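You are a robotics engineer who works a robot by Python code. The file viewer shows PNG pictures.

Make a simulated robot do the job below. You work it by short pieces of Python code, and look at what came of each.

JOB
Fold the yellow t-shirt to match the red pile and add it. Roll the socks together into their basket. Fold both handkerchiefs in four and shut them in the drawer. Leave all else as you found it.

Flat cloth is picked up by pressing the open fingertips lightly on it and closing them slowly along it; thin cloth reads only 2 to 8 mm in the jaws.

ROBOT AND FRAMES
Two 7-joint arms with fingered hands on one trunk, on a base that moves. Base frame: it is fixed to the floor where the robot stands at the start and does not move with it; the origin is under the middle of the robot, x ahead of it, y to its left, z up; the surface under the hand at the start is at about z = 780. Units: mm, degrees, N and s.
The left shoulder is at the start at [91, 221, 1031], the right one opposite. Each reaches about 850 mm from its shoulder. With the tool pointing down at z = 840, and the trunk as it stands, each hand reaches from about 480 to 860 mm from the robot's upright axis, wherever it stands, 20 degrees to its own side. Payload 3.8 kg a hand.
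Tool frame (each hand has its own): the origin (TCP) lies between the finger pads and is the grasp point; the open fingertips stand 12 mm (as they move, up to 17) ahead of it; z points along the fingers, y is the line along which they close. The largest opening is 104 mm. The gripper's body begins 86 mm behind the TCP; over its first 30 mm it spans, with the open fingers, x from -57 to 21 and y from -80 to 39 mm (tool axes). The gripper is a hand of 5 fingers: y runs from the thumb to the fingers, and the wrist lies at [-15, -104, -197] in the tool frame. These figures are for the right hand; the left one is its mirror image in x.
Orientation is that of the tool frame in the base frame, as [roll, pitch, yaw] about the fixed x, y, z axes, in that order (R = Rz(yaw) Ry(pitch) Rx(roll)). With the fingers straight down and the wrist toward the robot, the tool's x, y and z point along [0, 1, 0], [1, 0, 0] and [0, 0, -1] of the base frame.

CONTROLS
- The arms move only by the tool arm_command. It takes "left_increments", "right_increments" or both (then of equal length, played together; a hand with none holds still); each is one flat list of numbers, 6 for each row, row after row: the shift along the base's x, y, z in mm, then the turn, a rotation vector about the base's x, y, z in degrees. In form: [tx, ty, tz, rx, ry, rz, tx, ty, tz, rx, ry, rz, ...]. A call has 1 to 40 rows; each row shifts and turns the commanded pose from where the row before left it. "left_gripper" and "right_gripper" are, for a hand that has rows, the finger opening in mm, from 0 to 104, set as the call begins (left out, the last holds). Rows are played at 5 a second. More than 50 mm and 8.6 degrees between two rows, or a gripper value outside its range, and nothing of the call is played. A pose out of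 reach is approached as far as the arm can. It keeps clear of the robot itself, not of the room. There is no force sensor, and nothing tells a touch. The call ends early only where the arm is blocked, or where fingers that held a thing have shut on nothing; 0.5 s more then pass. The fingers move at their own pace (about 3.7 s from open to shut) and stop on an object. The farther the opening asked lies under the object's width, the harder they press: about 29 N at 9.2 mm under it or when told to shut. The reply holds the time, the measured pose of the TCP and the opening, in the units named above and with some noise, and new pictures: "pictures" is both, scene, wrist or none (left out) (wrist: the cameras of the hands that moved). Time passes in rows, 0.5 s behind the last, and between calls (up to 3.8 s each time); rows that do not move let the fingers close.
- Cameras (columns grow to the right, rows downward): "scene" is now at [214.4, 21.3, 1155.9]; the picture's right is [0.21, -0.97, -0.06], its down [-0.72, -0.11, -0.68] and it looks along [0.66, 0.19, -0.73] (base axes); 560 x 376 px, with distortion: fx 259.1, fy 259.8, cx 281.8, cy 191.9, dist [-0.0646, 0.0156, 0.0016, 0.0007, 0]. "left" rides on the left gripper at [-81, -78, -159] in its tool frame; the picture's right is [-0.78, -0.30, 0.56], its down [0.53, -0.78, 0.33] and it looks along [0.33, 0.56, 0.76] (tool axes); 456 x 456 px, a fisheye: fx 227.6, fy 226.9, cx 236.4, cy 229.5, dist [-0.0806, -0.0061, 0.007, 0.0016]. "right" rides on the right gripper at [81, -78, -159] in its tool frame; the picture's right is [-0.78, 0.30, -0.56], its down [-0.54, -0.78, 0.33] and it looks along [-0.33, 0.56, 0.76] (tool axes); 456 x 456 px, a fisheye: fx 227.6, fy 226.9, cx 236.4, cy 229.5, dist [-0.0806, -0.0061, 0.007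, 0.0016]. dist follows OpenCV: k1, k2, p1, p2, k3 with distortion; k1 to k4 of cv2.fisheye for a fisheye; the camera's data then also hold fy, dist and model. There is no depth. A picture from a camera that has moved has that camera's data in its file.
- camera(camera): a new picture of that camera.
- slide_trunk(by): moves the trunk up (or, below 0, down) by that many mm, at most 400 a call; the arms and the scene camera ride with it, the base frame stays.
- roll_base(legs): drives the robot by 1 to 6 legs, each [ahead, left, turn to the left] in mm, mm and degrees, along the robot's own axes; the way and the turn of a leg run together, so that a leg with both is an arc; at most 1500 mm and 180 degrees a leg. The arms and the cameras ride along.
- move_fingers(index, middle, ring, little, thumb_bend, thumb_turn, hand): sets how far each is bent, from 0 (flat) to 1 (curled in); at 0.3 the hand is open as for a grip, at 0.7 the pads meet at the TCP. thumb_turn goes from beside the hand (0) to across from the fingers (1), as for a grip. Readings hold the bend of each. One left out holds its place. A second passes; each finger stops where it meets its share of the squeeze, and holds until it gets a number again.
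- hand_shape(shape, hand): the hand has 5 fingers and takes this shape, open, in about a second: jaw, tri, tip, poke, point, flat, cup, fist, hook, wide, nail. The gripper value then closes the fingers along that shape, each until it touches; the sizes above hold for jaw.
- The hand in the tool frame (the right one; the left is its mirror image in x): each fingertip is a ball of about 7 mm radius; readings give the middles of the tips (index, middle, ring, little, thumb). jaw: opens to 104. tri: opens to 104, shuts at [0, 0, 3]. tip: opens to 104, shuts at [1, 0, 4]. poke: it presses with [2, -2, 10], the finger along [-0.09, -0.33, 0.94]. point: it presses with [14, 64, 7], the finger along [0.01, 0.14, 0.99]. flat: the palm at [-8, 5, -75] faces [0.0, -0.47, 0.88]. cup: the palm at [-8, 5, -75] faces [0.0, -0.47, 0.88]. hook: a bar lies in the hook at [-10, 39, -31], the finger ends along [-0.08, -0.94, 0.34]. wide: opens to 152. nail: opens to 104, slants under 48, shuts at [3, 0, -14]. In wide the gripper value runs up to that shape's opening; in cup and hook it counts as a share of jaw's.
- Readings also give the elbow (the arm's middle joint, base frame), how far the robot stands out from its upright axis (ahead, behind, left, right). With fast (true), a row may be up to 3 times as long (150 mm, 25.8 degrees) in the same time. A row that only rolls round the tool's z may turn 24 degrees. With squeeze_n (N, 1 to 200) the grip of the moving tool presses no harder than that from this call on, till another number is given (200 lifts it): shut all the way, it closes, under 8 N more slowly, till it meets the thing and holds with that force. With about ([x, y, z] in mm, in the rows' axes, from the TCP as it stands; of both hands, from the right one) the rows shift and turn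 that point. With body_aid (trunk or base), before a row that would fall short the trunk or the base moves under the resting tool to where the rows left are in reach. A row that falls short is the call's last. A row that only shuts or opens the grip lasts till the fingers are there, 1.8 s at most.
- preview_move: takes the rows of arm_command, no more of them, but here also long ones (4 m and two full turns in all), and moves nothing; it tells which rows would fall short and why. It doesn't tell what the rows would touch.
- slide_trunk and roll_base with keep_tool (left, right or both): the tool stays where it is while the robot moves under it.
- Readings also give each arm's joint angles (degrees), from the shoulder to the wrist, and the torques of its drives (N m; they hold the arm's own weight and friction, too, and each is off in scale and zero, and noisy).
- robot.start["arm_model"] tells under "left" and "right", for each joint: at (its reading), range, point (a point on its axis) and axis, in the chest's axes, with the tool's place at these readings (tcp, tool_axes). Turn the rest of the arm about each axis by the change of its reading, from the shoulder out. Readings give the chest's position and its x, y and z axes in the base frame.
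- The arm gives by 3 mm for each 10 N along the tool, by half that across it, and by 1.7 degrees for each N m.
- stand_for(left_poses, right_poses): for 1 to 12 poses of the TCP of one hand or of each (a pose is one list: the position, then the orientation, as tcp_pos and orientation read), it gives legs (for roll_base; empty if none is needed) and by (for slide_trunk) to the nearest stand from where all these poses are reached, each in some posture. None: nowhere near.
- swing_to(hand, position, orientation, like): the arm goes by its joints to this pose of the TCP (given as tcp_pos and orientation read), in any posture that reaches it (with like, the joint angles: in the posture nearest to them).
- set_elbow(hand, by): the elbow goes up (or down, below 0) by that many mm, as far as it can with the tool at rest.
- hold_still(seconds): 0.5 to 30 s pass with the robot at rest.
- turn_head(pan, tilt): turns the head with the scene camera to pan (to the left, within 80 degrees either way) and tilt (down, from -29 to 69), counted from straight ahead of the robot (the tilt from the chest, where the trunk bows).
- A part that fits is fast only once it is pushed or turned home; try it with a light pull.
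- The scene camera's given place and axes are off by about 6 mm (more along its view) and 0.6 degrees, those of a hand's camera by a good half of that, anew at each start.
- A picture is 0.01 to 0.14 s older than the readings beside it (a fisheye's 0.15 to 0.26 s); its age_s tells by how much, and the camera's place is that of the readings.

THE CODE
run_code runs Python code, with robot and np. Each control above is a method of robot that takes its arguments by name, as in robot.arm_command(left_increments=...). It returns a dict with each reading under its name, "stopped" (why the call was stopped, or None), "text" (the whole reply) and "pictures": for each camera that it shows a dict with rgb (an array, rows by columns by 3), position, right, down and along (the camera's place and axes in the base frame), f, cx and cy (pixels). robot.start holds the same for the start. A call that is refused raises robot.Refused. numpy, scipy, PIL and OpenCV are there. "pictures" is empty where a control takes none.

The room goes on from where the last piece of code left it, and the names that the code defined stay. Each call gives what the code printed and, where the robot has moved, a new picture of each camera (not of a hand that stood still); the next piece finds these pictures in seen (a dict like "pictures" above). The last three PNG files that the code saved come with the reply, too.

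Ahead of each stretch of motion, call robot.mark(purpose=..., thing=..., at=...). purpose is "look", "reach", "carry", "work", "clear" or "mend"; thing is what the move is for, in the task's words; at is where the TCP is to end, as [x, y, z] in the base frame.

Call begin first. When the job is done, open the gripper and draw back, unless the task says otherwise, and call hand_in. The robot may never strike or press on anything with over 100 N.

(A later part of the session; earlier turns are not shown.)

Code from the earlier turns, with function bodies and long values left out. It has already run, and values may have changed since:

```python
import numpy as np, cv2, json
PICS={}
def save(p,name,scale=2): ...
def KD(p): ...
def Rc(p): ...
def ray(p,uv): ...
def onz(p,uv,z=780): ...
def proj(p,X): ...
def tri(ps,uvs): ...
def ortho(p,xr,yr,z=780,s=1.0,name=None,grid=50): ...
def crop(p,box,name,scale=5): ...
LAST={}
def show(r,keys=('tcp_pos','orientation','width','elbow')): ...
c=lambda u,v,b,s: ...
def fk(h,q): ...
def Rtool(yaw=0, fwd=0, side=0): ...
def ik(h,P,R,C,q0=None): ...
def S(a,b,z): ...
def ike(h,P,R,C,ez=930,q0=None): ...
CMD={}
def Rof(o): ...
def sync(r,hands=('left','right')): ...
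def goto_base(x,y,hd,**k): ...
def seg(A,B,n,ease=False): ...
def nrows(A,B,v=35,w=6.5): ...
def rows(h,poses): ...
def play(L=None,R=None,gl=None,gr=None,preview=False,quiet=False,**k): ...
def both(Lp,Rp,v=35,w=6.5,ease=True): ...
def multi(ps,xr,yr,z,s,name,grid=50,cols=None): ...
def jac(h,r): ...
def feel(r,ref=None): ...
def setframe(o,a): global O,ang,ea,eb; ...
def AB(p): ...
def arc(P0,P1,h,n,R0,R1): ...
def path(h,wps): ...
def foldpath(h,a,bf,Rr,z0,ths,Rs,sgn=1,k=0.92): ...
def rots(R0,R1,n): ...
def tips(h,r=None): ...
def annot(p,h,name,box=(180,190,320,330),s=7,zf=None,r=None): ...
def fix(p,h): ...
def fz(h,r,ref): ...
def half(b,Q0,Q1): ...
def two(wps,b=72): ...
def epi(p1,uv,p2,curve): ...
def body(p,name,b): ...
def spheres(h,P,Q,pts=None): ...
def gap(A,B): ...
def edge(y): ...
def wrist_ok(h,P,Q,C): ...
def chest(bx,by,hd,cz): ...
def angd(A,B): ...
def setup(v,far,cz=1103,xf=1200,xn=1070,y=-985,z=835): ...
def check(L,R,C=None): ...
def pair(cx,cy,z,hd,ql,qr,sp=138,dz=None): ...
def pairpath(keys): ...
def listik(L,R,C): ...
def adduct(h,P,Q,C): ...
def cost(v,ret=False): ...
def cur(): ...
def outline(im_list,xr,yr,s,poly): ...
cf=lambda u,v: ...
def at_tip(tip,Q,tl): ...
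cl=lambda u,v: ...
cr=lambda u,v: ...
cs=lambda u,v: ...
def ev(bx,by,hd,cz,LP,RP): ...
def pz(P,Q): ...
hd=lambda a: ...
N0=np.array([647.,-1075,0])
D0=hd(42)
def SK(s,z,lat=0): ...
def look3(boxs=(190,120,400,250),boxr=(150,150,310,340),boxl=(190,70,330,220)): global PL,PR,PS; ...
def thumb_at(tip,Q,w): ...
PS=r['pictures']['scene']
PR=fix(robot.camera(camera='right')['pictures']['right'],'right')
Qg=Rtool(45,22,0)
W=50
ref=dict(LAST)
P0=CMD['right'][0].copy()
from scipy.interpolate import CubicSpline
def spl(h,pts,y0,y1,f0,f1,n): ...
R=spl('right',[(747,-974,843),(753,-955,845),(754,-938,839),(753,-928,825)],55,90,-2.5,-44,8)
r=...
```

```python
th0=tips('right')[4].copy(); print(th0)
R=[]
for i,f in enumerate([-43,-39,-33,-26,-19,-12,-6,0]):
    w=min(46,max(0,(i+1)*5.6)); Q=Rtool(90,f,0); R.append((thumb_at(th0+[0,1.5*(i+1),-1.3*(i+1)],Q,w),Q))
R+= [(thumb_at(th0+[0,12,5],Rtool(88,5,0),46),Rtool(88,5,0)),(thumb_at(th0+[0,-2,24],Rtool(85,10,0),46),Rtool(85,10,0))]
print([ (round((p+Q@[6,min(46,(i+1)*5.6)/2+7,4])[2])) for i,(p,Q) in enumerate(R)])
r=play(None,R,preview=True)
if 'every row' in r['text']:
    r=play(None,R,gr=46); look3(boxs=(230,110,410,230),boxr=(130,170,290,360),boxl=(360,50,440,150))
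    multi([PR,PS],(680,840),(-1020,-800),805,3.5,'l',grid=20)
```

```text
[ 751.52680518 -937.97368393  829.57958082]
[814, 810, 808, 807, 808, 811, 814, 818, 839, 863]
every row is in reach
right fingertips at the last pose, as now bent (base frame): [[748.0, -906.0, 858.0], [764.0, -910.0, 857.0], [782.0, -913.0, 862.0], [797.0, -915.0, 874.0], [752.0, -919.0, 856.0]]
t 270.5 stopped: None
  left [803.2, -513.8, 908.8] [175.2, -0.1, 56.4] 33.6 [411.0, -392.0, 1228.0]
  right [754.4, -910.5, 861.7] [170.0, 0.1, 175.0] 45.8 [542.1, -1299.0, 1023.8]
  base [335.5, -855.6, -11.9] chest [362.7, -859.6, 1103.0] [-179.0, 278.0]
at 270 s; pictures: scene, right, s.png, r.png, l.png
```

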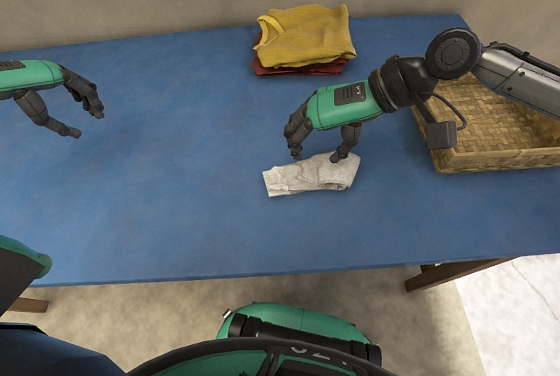

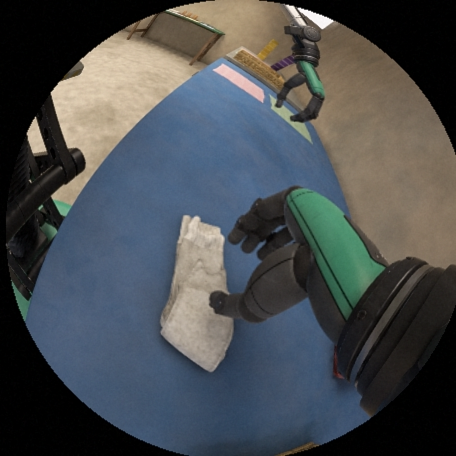

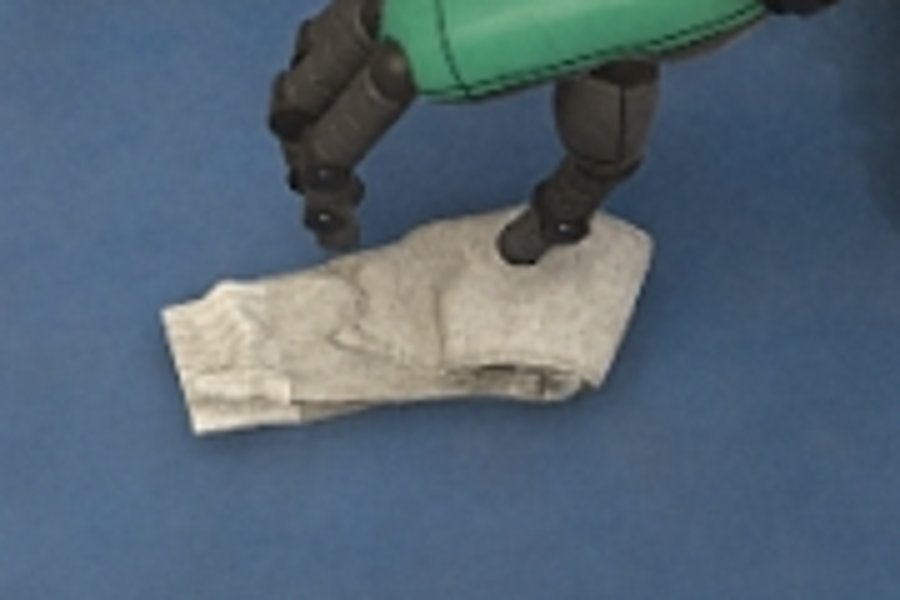

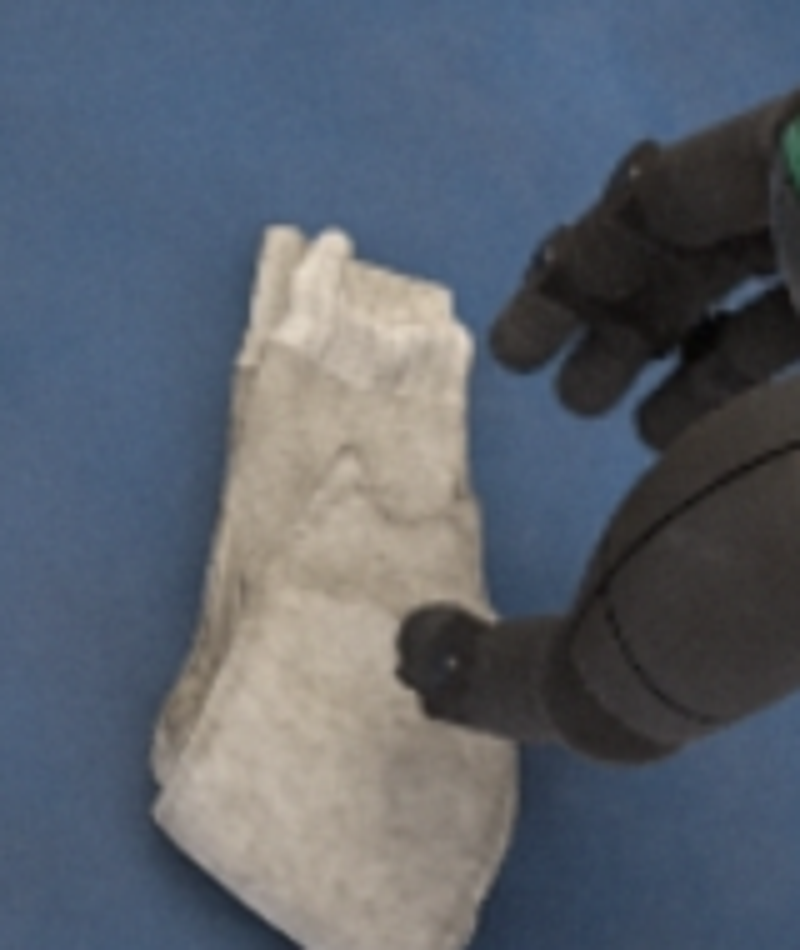

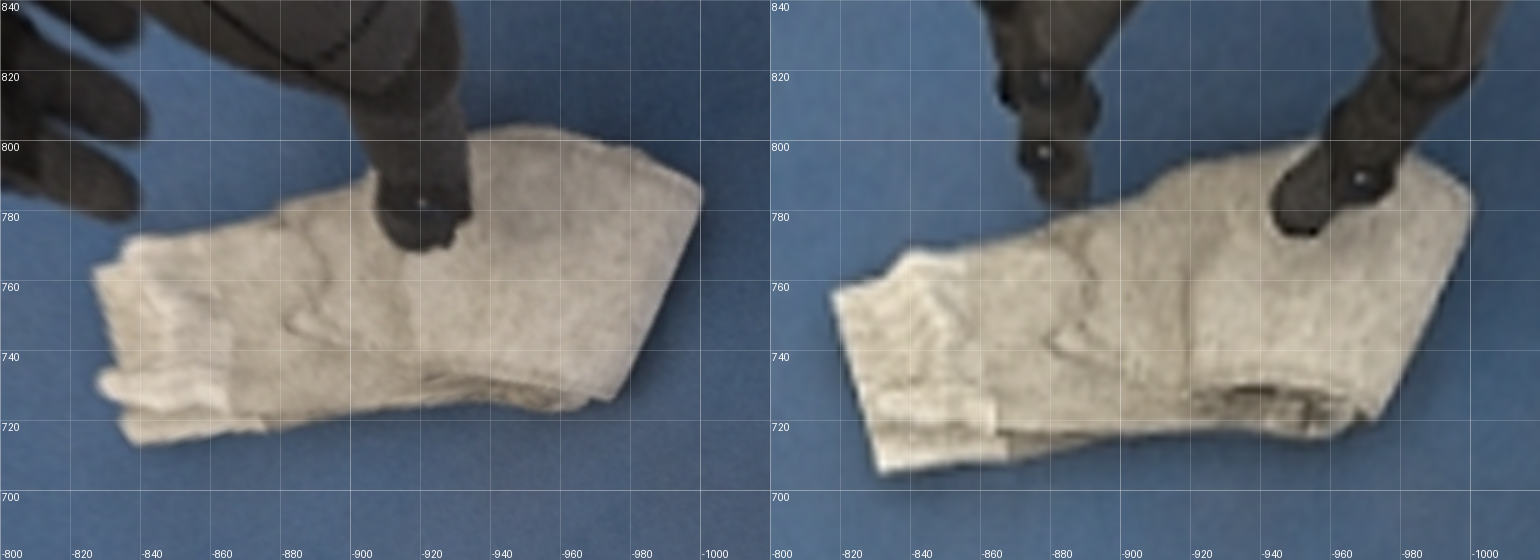

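```python
Qg=Rtool(80,24,0); W=52; D1=hd(80); T0=np.array([751,-998,0.])
R=path('right',[(thumb_at(T0+[2,25,850],Rtool(83,16,0),W),Rtool(83,16,0),1),(thumb_at(T0-8*D1+[0,0,832],Qg,W),Qg,2),(thumb_at(T0-7*D1+[0,0,806],Qg,W),Qg,1),(thumb_at(T0-2*D1+[0,0,793.5],Qg,W),Qg,2)])
r=play(None,R,preview=True)
print((R[-1][0]+Qg@[-15,-104,-197]).round(),(R[-1][0]+Qg@[81,-78,-159]).round())
if 'every row' in r['text']:
    r=play(None,R,gr=W); print(tips('right').round())
    look3(boxs=(230,110,410,230),boxr=(150,170,310,340),boxl=(360,50,440,150))
```

```text
every row is in reach
right fingertips at the last pose, as now bent (base frame): [[755.0, -941.0, 819.0], [772.0, -944.0, 819.0], [788.0, -948.0, 822.0], [802.0, -954.0, 835.0], [751.0, -997.0, 795.0]]
[  740. -1146.   948.] [  652. -1091.   923.]
t 271.9 stopped: None
  left [802.8, -514.2, 909.3] [175.2, -0.1, 56.4] 33.6 [411.0, -392.0, 1228.0]
  right [756.0, -971.1, 810.2] [156.0, 0.2, 170.1] 50.8 [470.1, -1331.1, 985.1]
  base [335.5, -855.7, -11.9] chest [362.2, -860.1, 1103.0] [-179.0, 278.0]
[[  756.  -938.   819.]
 [  772.  -942.   819.]
 [  789.  -946.   824.]
 [  802.  -952.   836.]
 [  750. -1000.   793.]]
at 272 s; pictures: scene, right, s.png, r.png, l.png
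```

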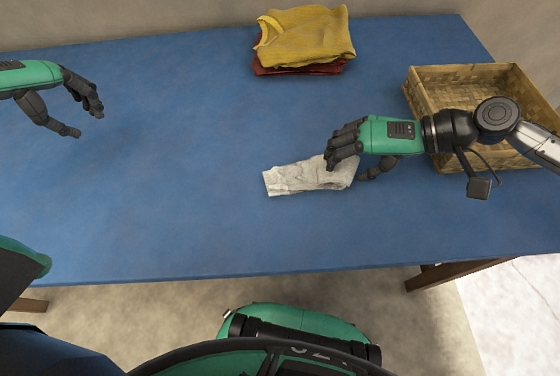

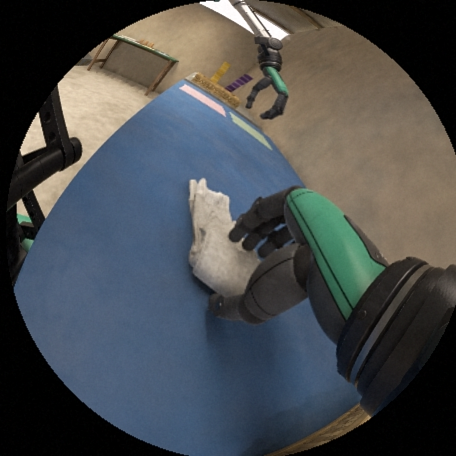

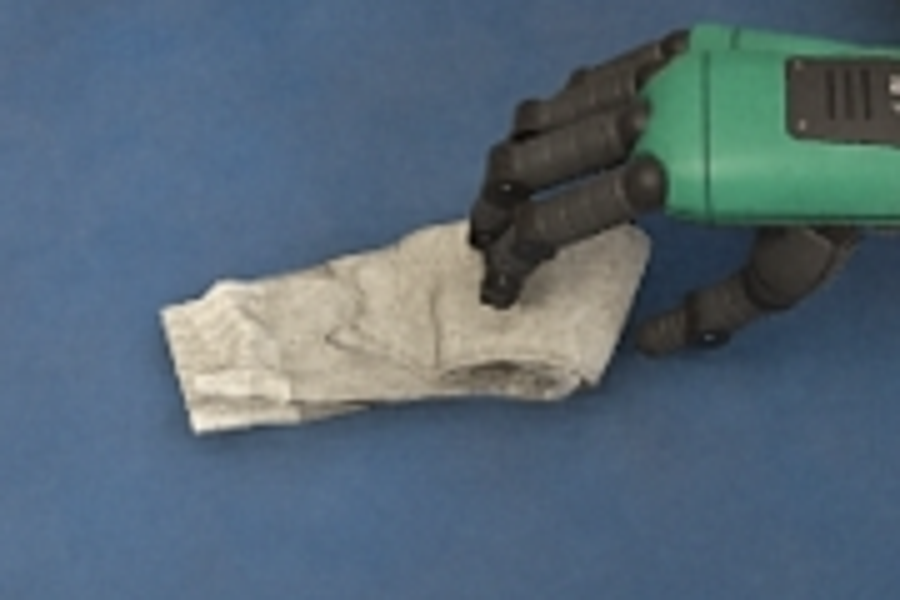

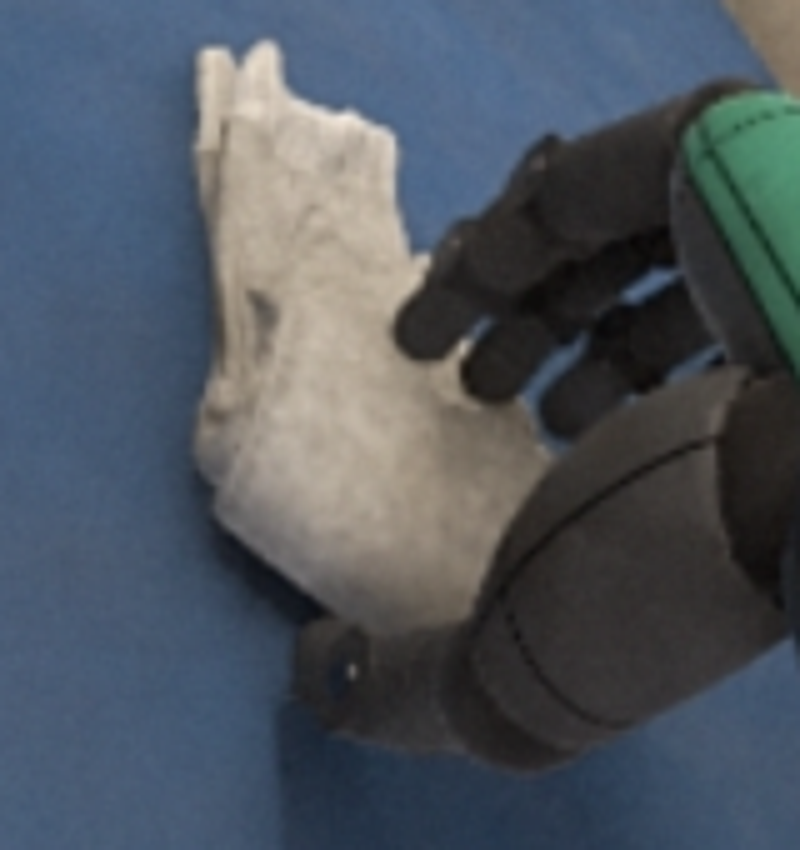

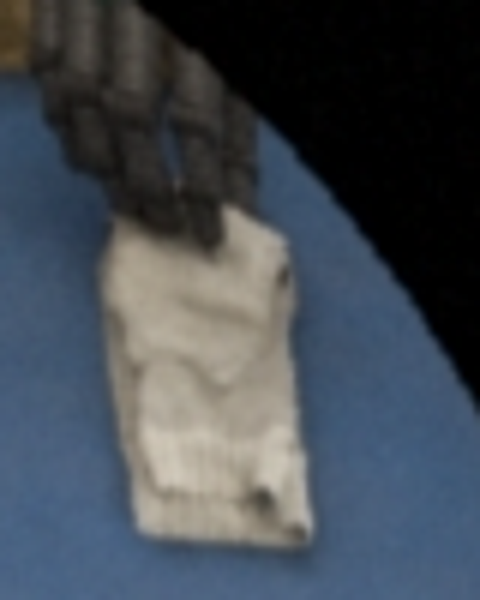

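```python
ref=dict(LAST); R=[]
for i in range(10):
    w=max(0,51-5.6*(i+1)); Q=Rtool(80,24+min(i,5),0); R.append((thumb_at(T0+(-2+4.2*min(i+1,9))*D1+[0,0,793+max(0,i-4)*0.9],Q,w),Q))
R.append(R[-1])
r=play(None,R,gr=0,quiet=True); feel(r,ref); P0=CMD['right'][0].copy(); print(tips('right').round())
R=spl('right',[P0+[0,3,13],P0+[0,11,27],P0+[-1,23,36]],80,89,29,-8,5)
r=play(None,R); look3(boxs=(230,110,410,230),boxr=(150,170,310,340),boxl=(360,50,440,150))
```

```text
left cmd [ 802.8 -514.   909.1] err [-0.1 -0.1  0.1] w 33.6 tipz [  3.8   3.9   0.3 -12.7   3. ] tau [1.5, 5.94, 6.02, -2.16, 0.19, 0.54, 0.01] F~[-0.9  0.4  1.5]
right cmd [ 758.1 -957.7  803.8] err [0.3 0.3 1. ] w 0.0 tipz [  5.3   4.7   1.5 -11.3   4.1] tau [8.72, 2.82, 5.02, 3.33, 0.33, 0.16, -0.11] F~[ 0.3 -2.5  3. ]
[[ 753. -948.  804.]
 [ 771. -951.  804.]
 [ 787. -960.  804.]
 [ 801. -969.  816.]
 [ 758. -966.  795.]]
t 276.1 stopped: None
  left [803.0, -513.8, 909.0] [175.2, -0.1, 56.4] 33.6 [411.1, -392.9, 1226.9]
  right [757.5, -934.8, 839.6] [-172.0, 0.0, 179.0] 0.0 [572.9, -1274.9, 1046.1]
  base [335.5, -855.7, -11.9] chest [362.8, -859.8, 1102.1] [-179.0, 278.0]
at 276 s; pictures: scene, right, s.png, r.png, l.png
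```

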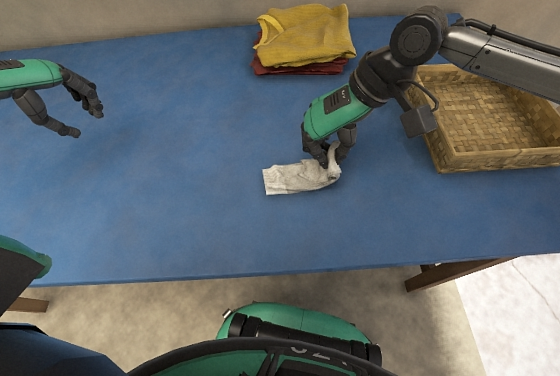

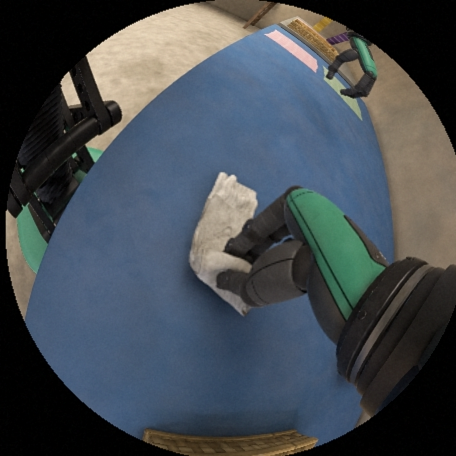

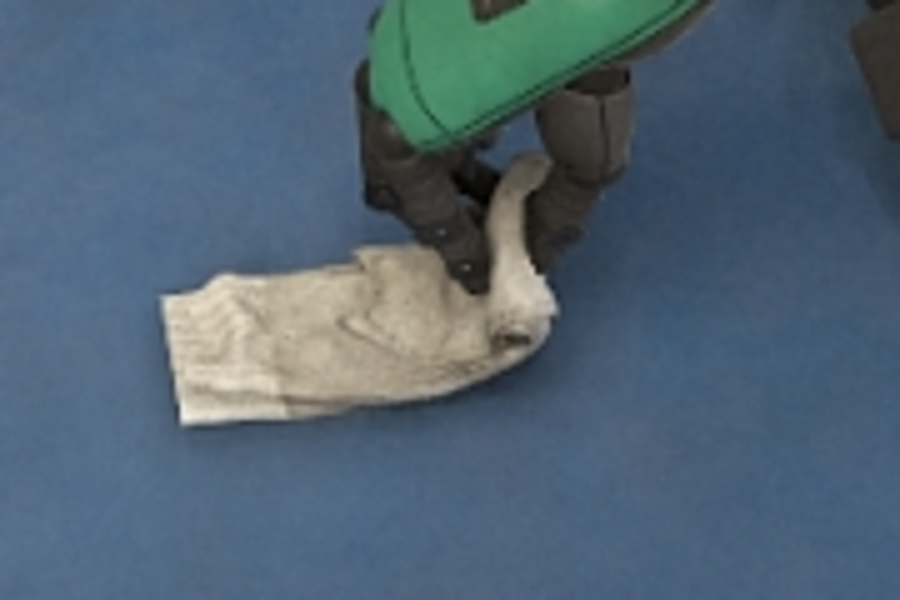

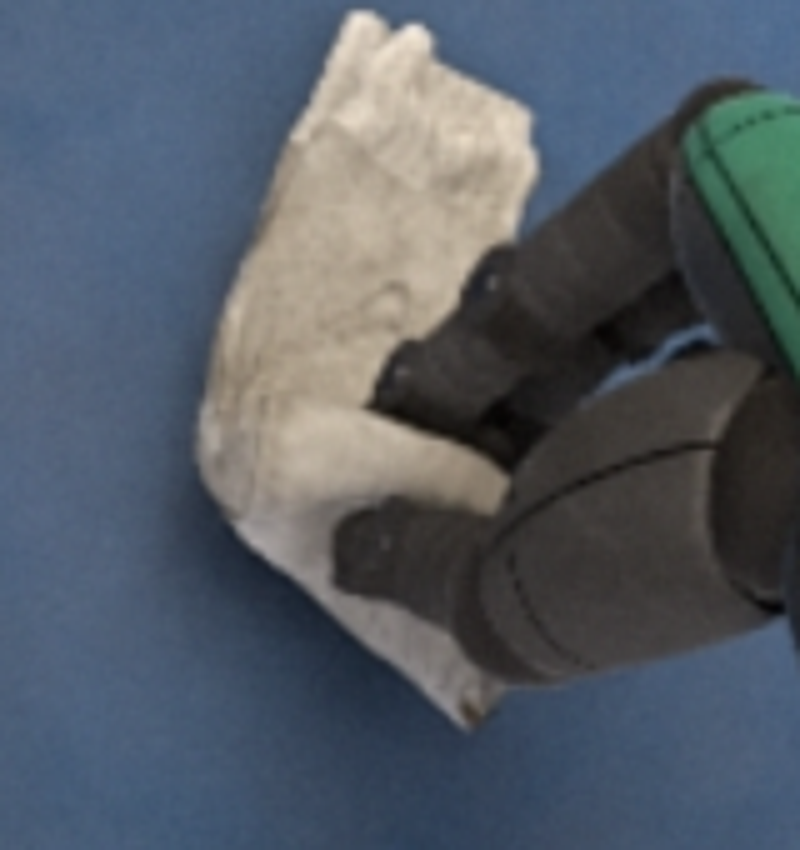

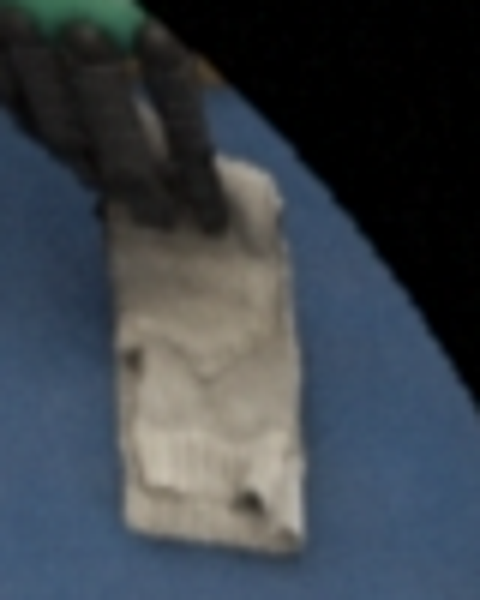

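```python
R=spl('right',[(756,-920,842),(755,-906,837),(754,-897,827)],89,93,-8,-45,5)
r=play(None,R,preview=True)
if 'every row' in r['text']:
    r=play(None,R); look3(boxs=(230,110,410,230),boxr=(150,150,310,340),boxl=(360,50,440,150))
```

```text
every row is in reach
right fingertips at the last pose, as now bent (base frame): [[748.0, -896.0, 819.0], [765.0, -894.0, 819.0], [781.0, -895.0, 827.0], [796.0, -885.0, 834.0], [755.0, -908.0, 833.0]]
t 277.5 stopped: None
  left [803.0, -513.7, 909.0] [175.2, -0.1, 56.4] 33.6 [410.9, -392.0, 1228.1]
  right [754.6, -896.8, 827.1] [-134.9, 0.1, -176.8] 0.0 [643.9, -1133.0, 1087.9]
  base [335.5, -855.7, -11.9] chest [362.3, -859.5, 1103.5] [-179.0, 278.0]
at 277 s; pictures: scene, right, s.png, r.png, l.png
```

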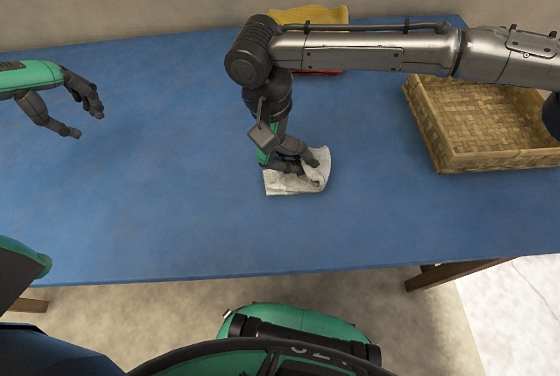

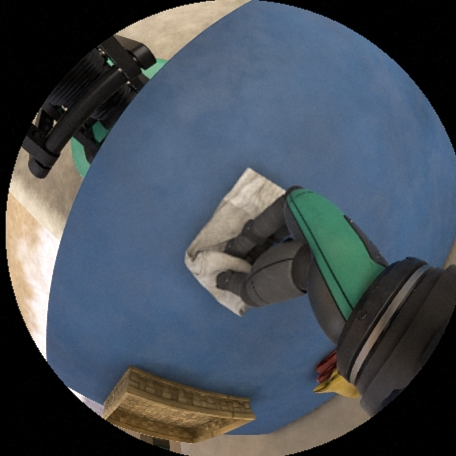

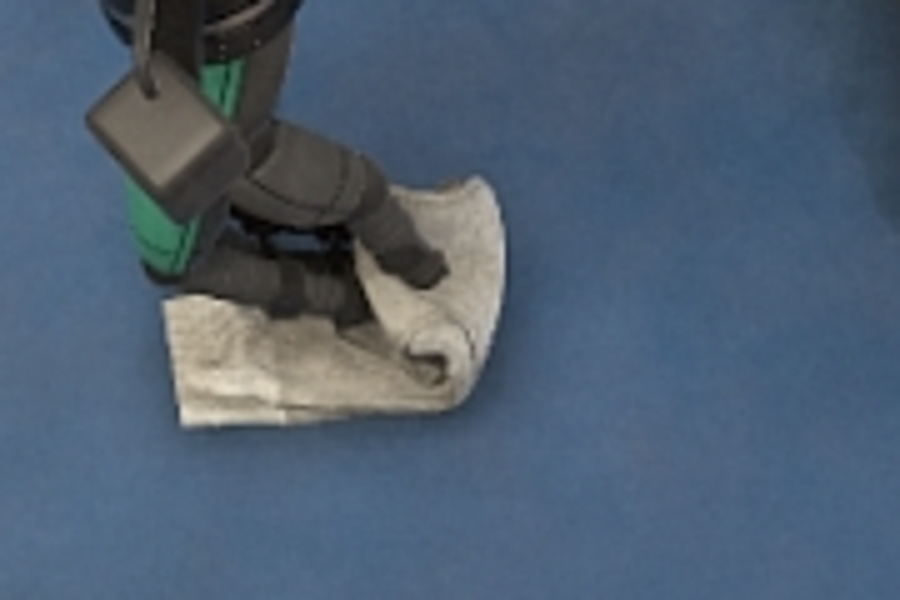

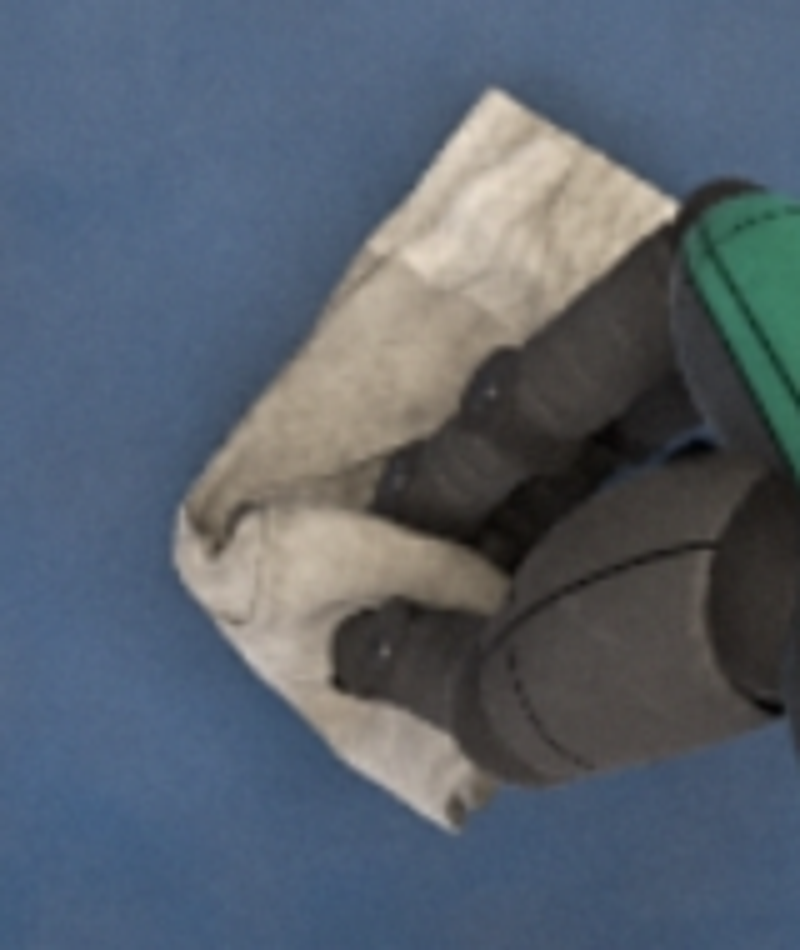

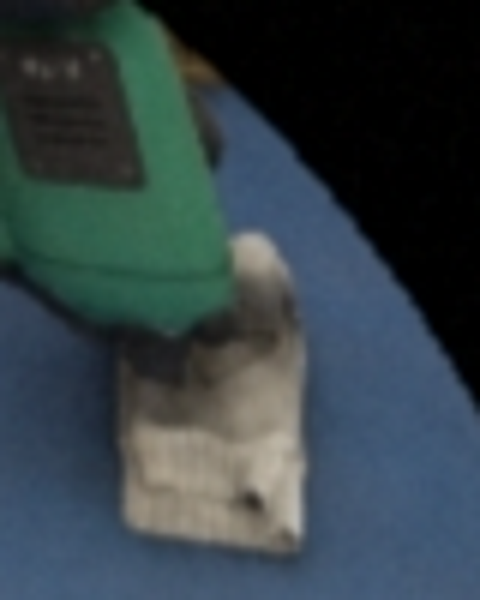

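```python
th0=tips('right')[4].copy(); print(th0)
R=[]
for i,f in enumerate([-44,-40,-34,-27,-20,-13,-7,-1]):
    w=min(46,max(0,(i+1)*5.6)); Q=Rtool(93,f,0); R.append((thumb_at(th0+[0,2.0*(i+1),-1.8*(i+1)],Q,w),Q))
R+= [(thumb_at(th0+[0,16,0],Rtool(93,5,0),46),Rtool(93,5,0)),(thumb_at(th0+[0,0,20],Rtool(92,11,0),46),Rtool(92,11,0))]
print([ (round((p+Q@[6,min(46,(i+1)*5.6)/2+7,4])[2])) for i,(p,Q) in enumerate(R)])
r=play(None,R,preview=True)
if 'every row' in r['text']:
    r=play(None,R,gr=46); look3(boxs=(230,110,410,230),boxr=(130,170,290,360),boxl=(360,50,440,150))
    multi([PR,PS],(680,840),(-1000,-780),810,3.5,'l',grid=20)
```

```text
[ 755.43449799 -908.35612165  833.90879325]
[817, 813, 810, 809, 809, 811, 814, 817, 838, 864]
every row is in reach
right fingertips at the last pose, as now bent (base frame): [[748.0, -872.0, 859.0], [765.0, -872.0, 860.0], [781.0, -878.0, 863.0], [797.0, -877.0, 875.0], [755.0, -891.0, 856.0]]
t 280.0 stopped: None
  left [802.8, -514.4, 909.3] [175.2, -0.1, 56.4] 33.6 [411.0, -391.9, 1227.0]
  right [753.9, -879.4, 863.2] [168.7, 0.2, -177.8] 47.3 [563.8, -1271.9, 1010.9]
  base [335.4, -855.7, -11.9] chest [362.4, -860.3, 1102.7] [-179.0, 278.0]
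at 280 s; pictures: scene, right, s.png, r.png, l.png
```

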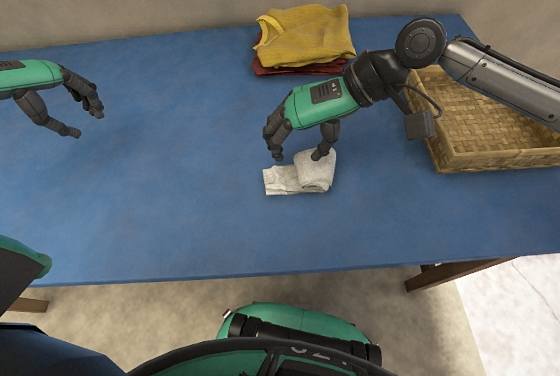

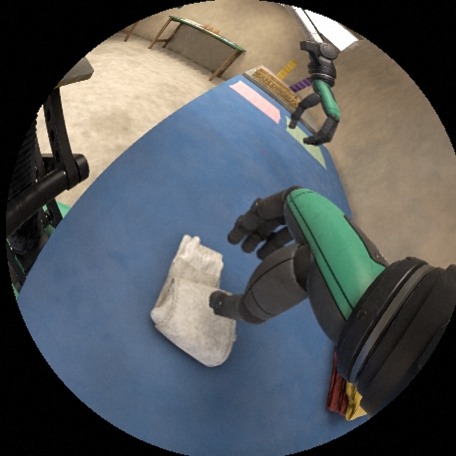

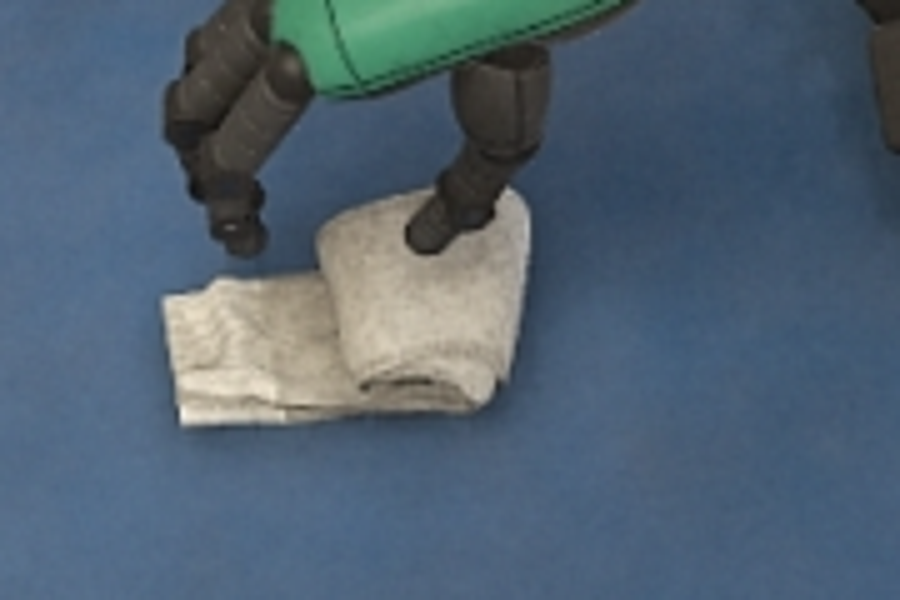

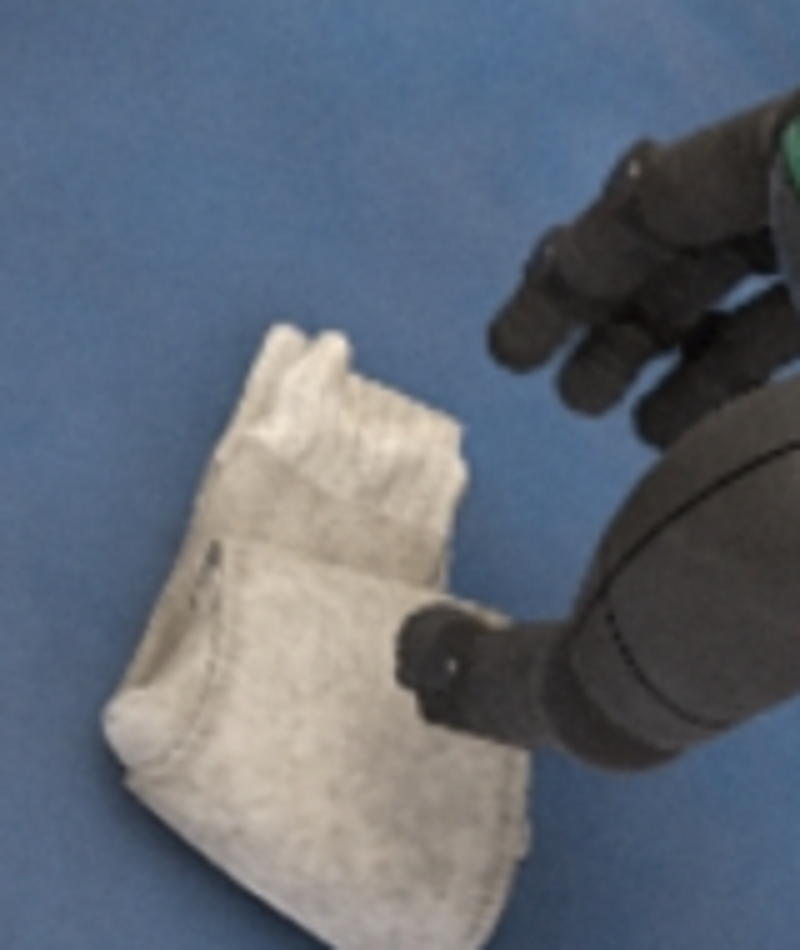

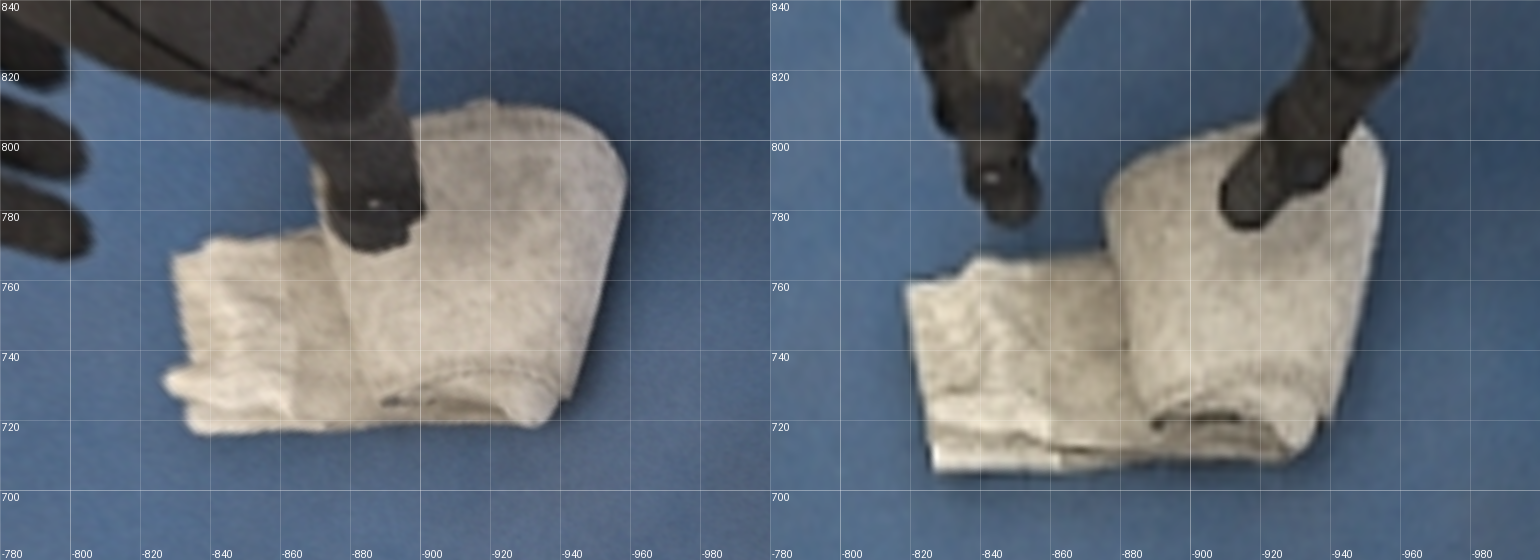

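```python
Qg=Rtool(88,26,0); W=52; D1=hd(88); T0=np.array([752,-959,0.])
R=path('right',[(thumb_at(T0+[2,22,856],Rtool(90,18,0),W),Rtool(90,18,0),1),(thumb_at(T0-9*D1+[0,0,838],Qg,W),Qg,2),(thumb_at(T0-8*D1+[0,0,808],Qg,W),Qg,1),(thumb_at(T0-2*D1+[0,0,793.5],Qg,W),Qg,2)])
r=play(None,R,preview=True)
print((R[-1][0]+Qg@[-15,-104,-197]).round(),(R[-1][0]+Qg@[81,-78,-159]).round())
if 'every row' in r['text']:
    r=play(None,R,gr=W); print(tips('right').round())
    look3(boxs=(230,110,410,230),boxr=(150,170,310,340),boxl=(360,50,440,150))
```

```text
every row is in reach
right fingertips at the last pose, as now bent (base frame): [[748.0, -903.0, 821.0], [765.0, -903.0, 821.0], [782.0, -905.0, 825.0], [796.0, -910.0, 836.0], [752.0, -959.0, 794.0]]
[  762. -1112.   942.] [  667. -1069.   920.]
t 281.7 stopped: None
  left [802.9, -514.1, 909.2] [175.2, -0.1, 56.4] 33.6 [411.0, -391.9, 1227.0]
  right [752.9, -932.3, 810.6] [153.9, 0.1, 178.2] 51.6 [494.7, -1305.9, 963.0]
  base [335.5, -855.7, -11.9] chest [362.7, -860.0, 1102.5] [-179.0, 278.0]
[[ 748. -901.  822.]
 [ 765. -902.  822.]
 [ 782. -903.  827.]
 [ 797. -907.  837.]
 [ 751. -960.  794.]]
at 282 s; pictures: scene, right, s.png, r.png, l.png
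```

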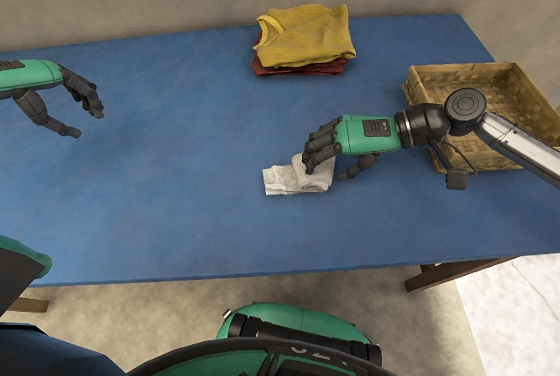

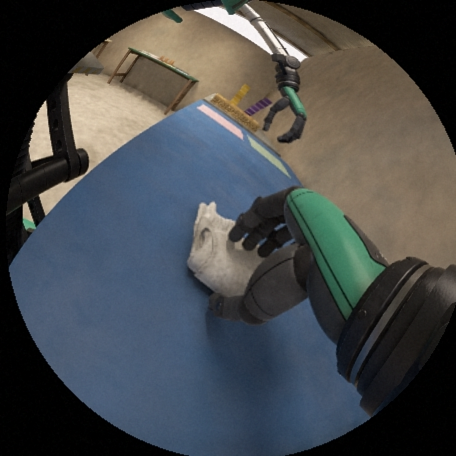

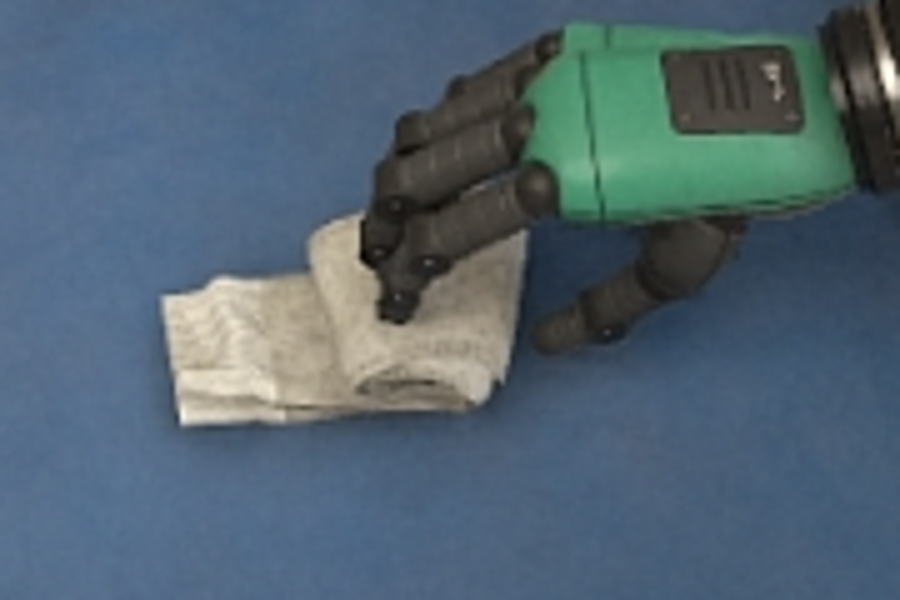

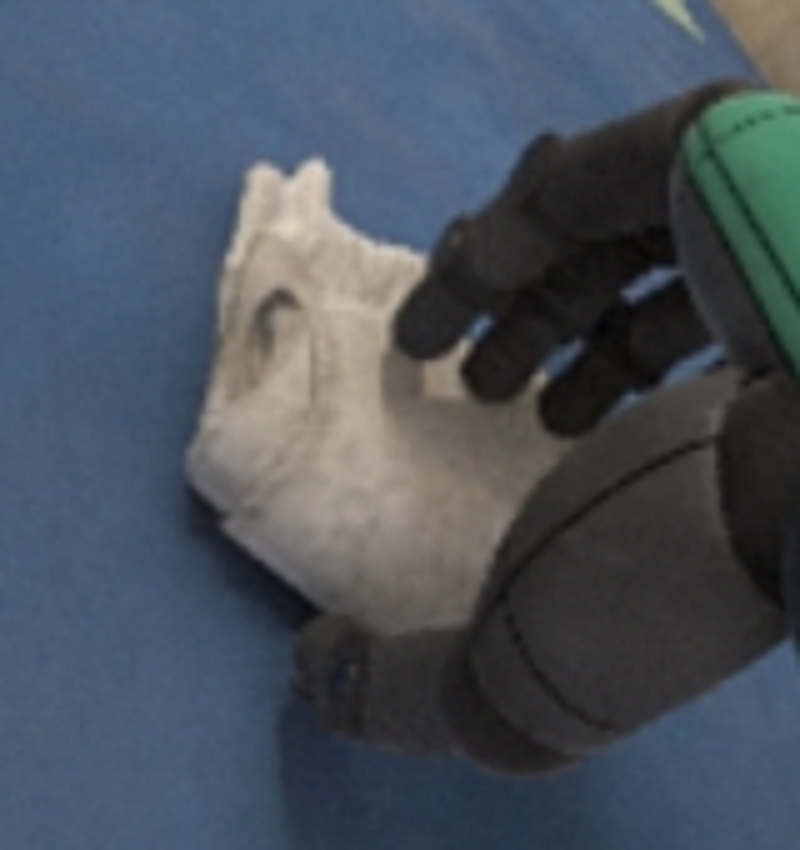

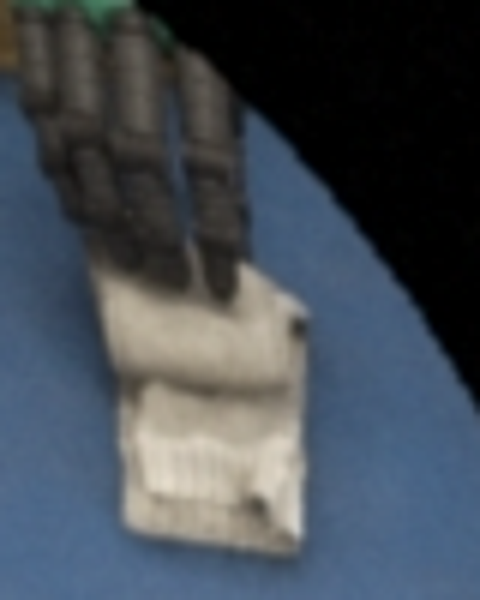

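```python
ref=dict(LAST); R=[]
for i in range(10):
    w=max(0,52-5.6*(i+1)); Q=Rtool(88,26+min(i,4),0); R.append((thumb_at(T0+(-2+4.2*min(i+1,9))*D1+[0,0,793+max(0,i-4)*1.1],Q,w),Q))
R.append(R[-1])
r=play(None,R,gr=0,quiet=True); feel(r,ref); P0=CMD['right'][0].copy(); print(tips('right').round())
R=spl('right',[P0+[0,3,13],P0+[0,11,26],P0+[-1,24,35],P0+[-2,40,37],P0+[-3,55,32],P0+[-4,65,23]],88,94,30,-45,10)
r=play(None,R,preview=True)
if 'every row' in r['text']:
    r=play(None,R); look3(boxs=(210,110,390,230),boxr=(150,150,310,340),boxl=(360,50,440,170))
```

```text
left cmd [ 802.8 -514.   909.1] err [-0.2  0.1  0.1] w 33.6 tipz [  3.8   3.9   0.3 -12.7   3. ] tau [1.46, 5.98, 6.72, -1.95, 0.19, 0.51, 0.07] F~[-0.1  0.3 -0.4]
right cmd [ 753.4 -918.2  804.8] err [-0.1  0.7  1.9] w 0.9 tipz [  4.4   4.9   1.2 -12.2   2.8] tau [8.49, 3.16, 4.32, 2.69, -0.1, -0.07, -0.1] F~[1.1 0.  5.6]
[[ 747. -914.  804.]
 [ 765. -911.  805.]
 [ 781. -917.  806.]
 [ 796. -924.  818.]
 [ 753. -932.  795.]]
every row is in reach
right fingertips at the last pose, as now bent (base frame): [[743.0, -854.0, 823.0], [764.0, -852.0, 822.0], [778.0, -851.0, 827.0], [792.0, -841.0, 836.0], [750.0, -866.0, 837.0]]
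t 287.5 stopped: None
  left [802.9, -513.8, 909.0] [175.2, -0.1, 56.4] 33.6 [410.8, -392.1, 1228.1]
  right [750.0, -853.3, 828.2] [-135.1, 0.1, -176.0] 0.0 [647.0, -1095.0, 1083.0]
  base [335.5, -855.6, -11.9] chest [362.1, -859.6, 1103.4] [-179.0, 278.0]
at 288 s; pictures: scene, right, s.png, r.png, l.png
```

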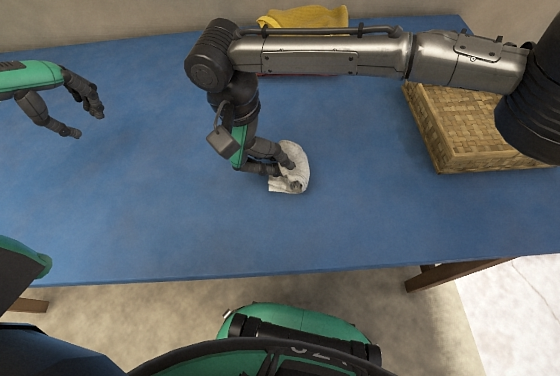

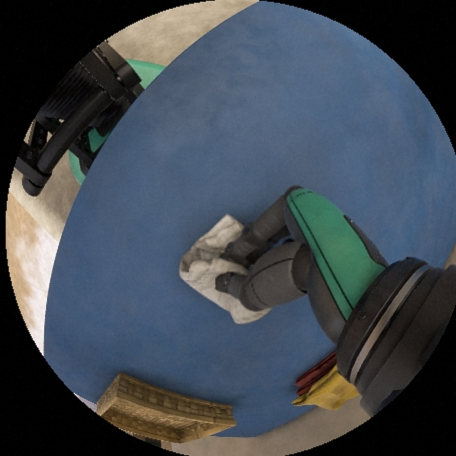

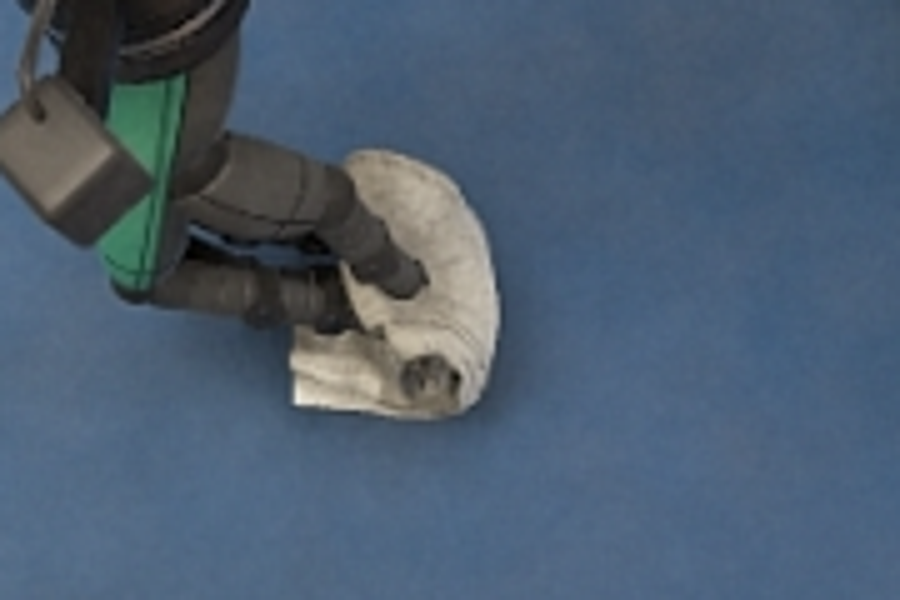

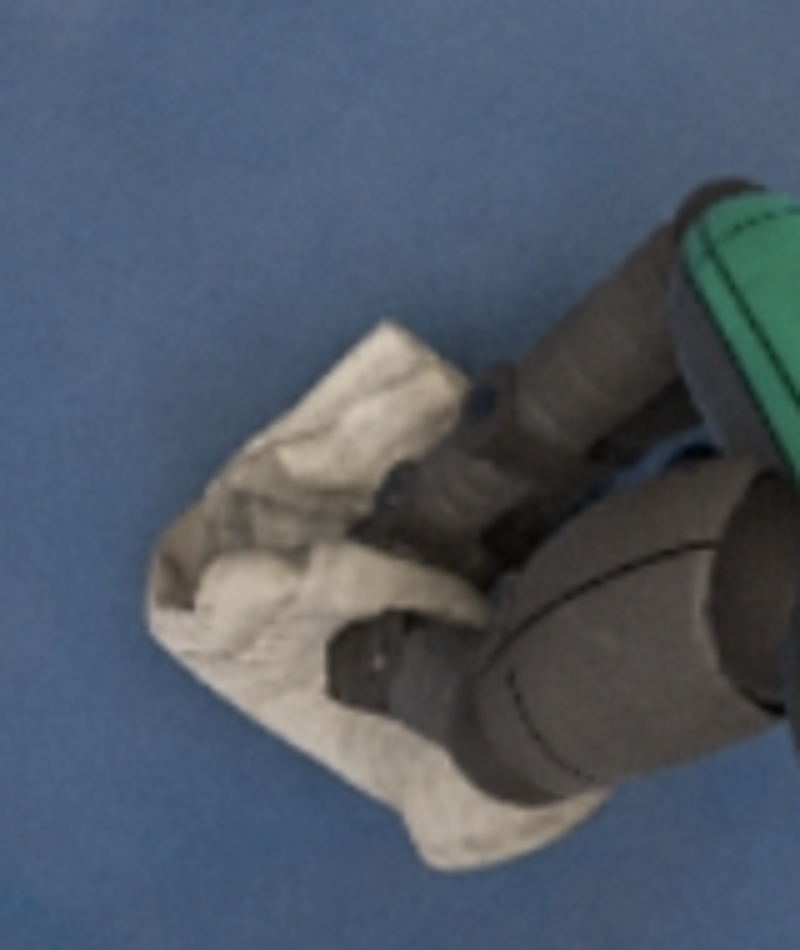

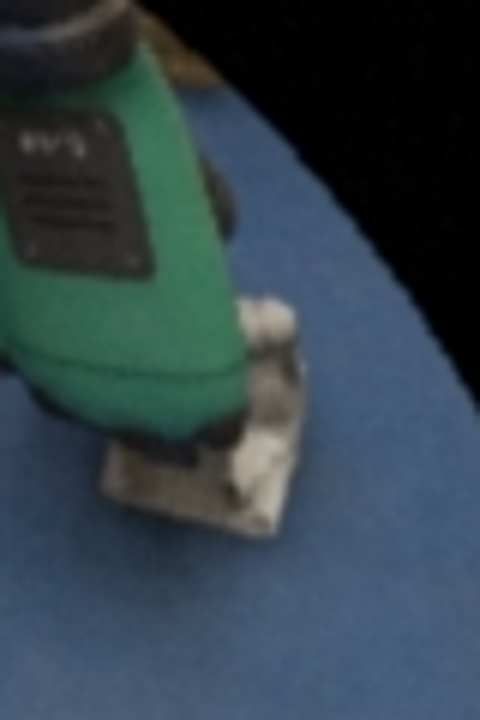

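```python
crop(PR,(80,360,260,456),'r',6); crop(PS,(380,40,560,200),'s',5)
P_old=PICS.get('s.png')
multi([P_old,PR],(700,1100),(-1500,-1100),845,1.8,'m')
```

```text
at 288 s; pictures: r.png, s.png, m.png
```

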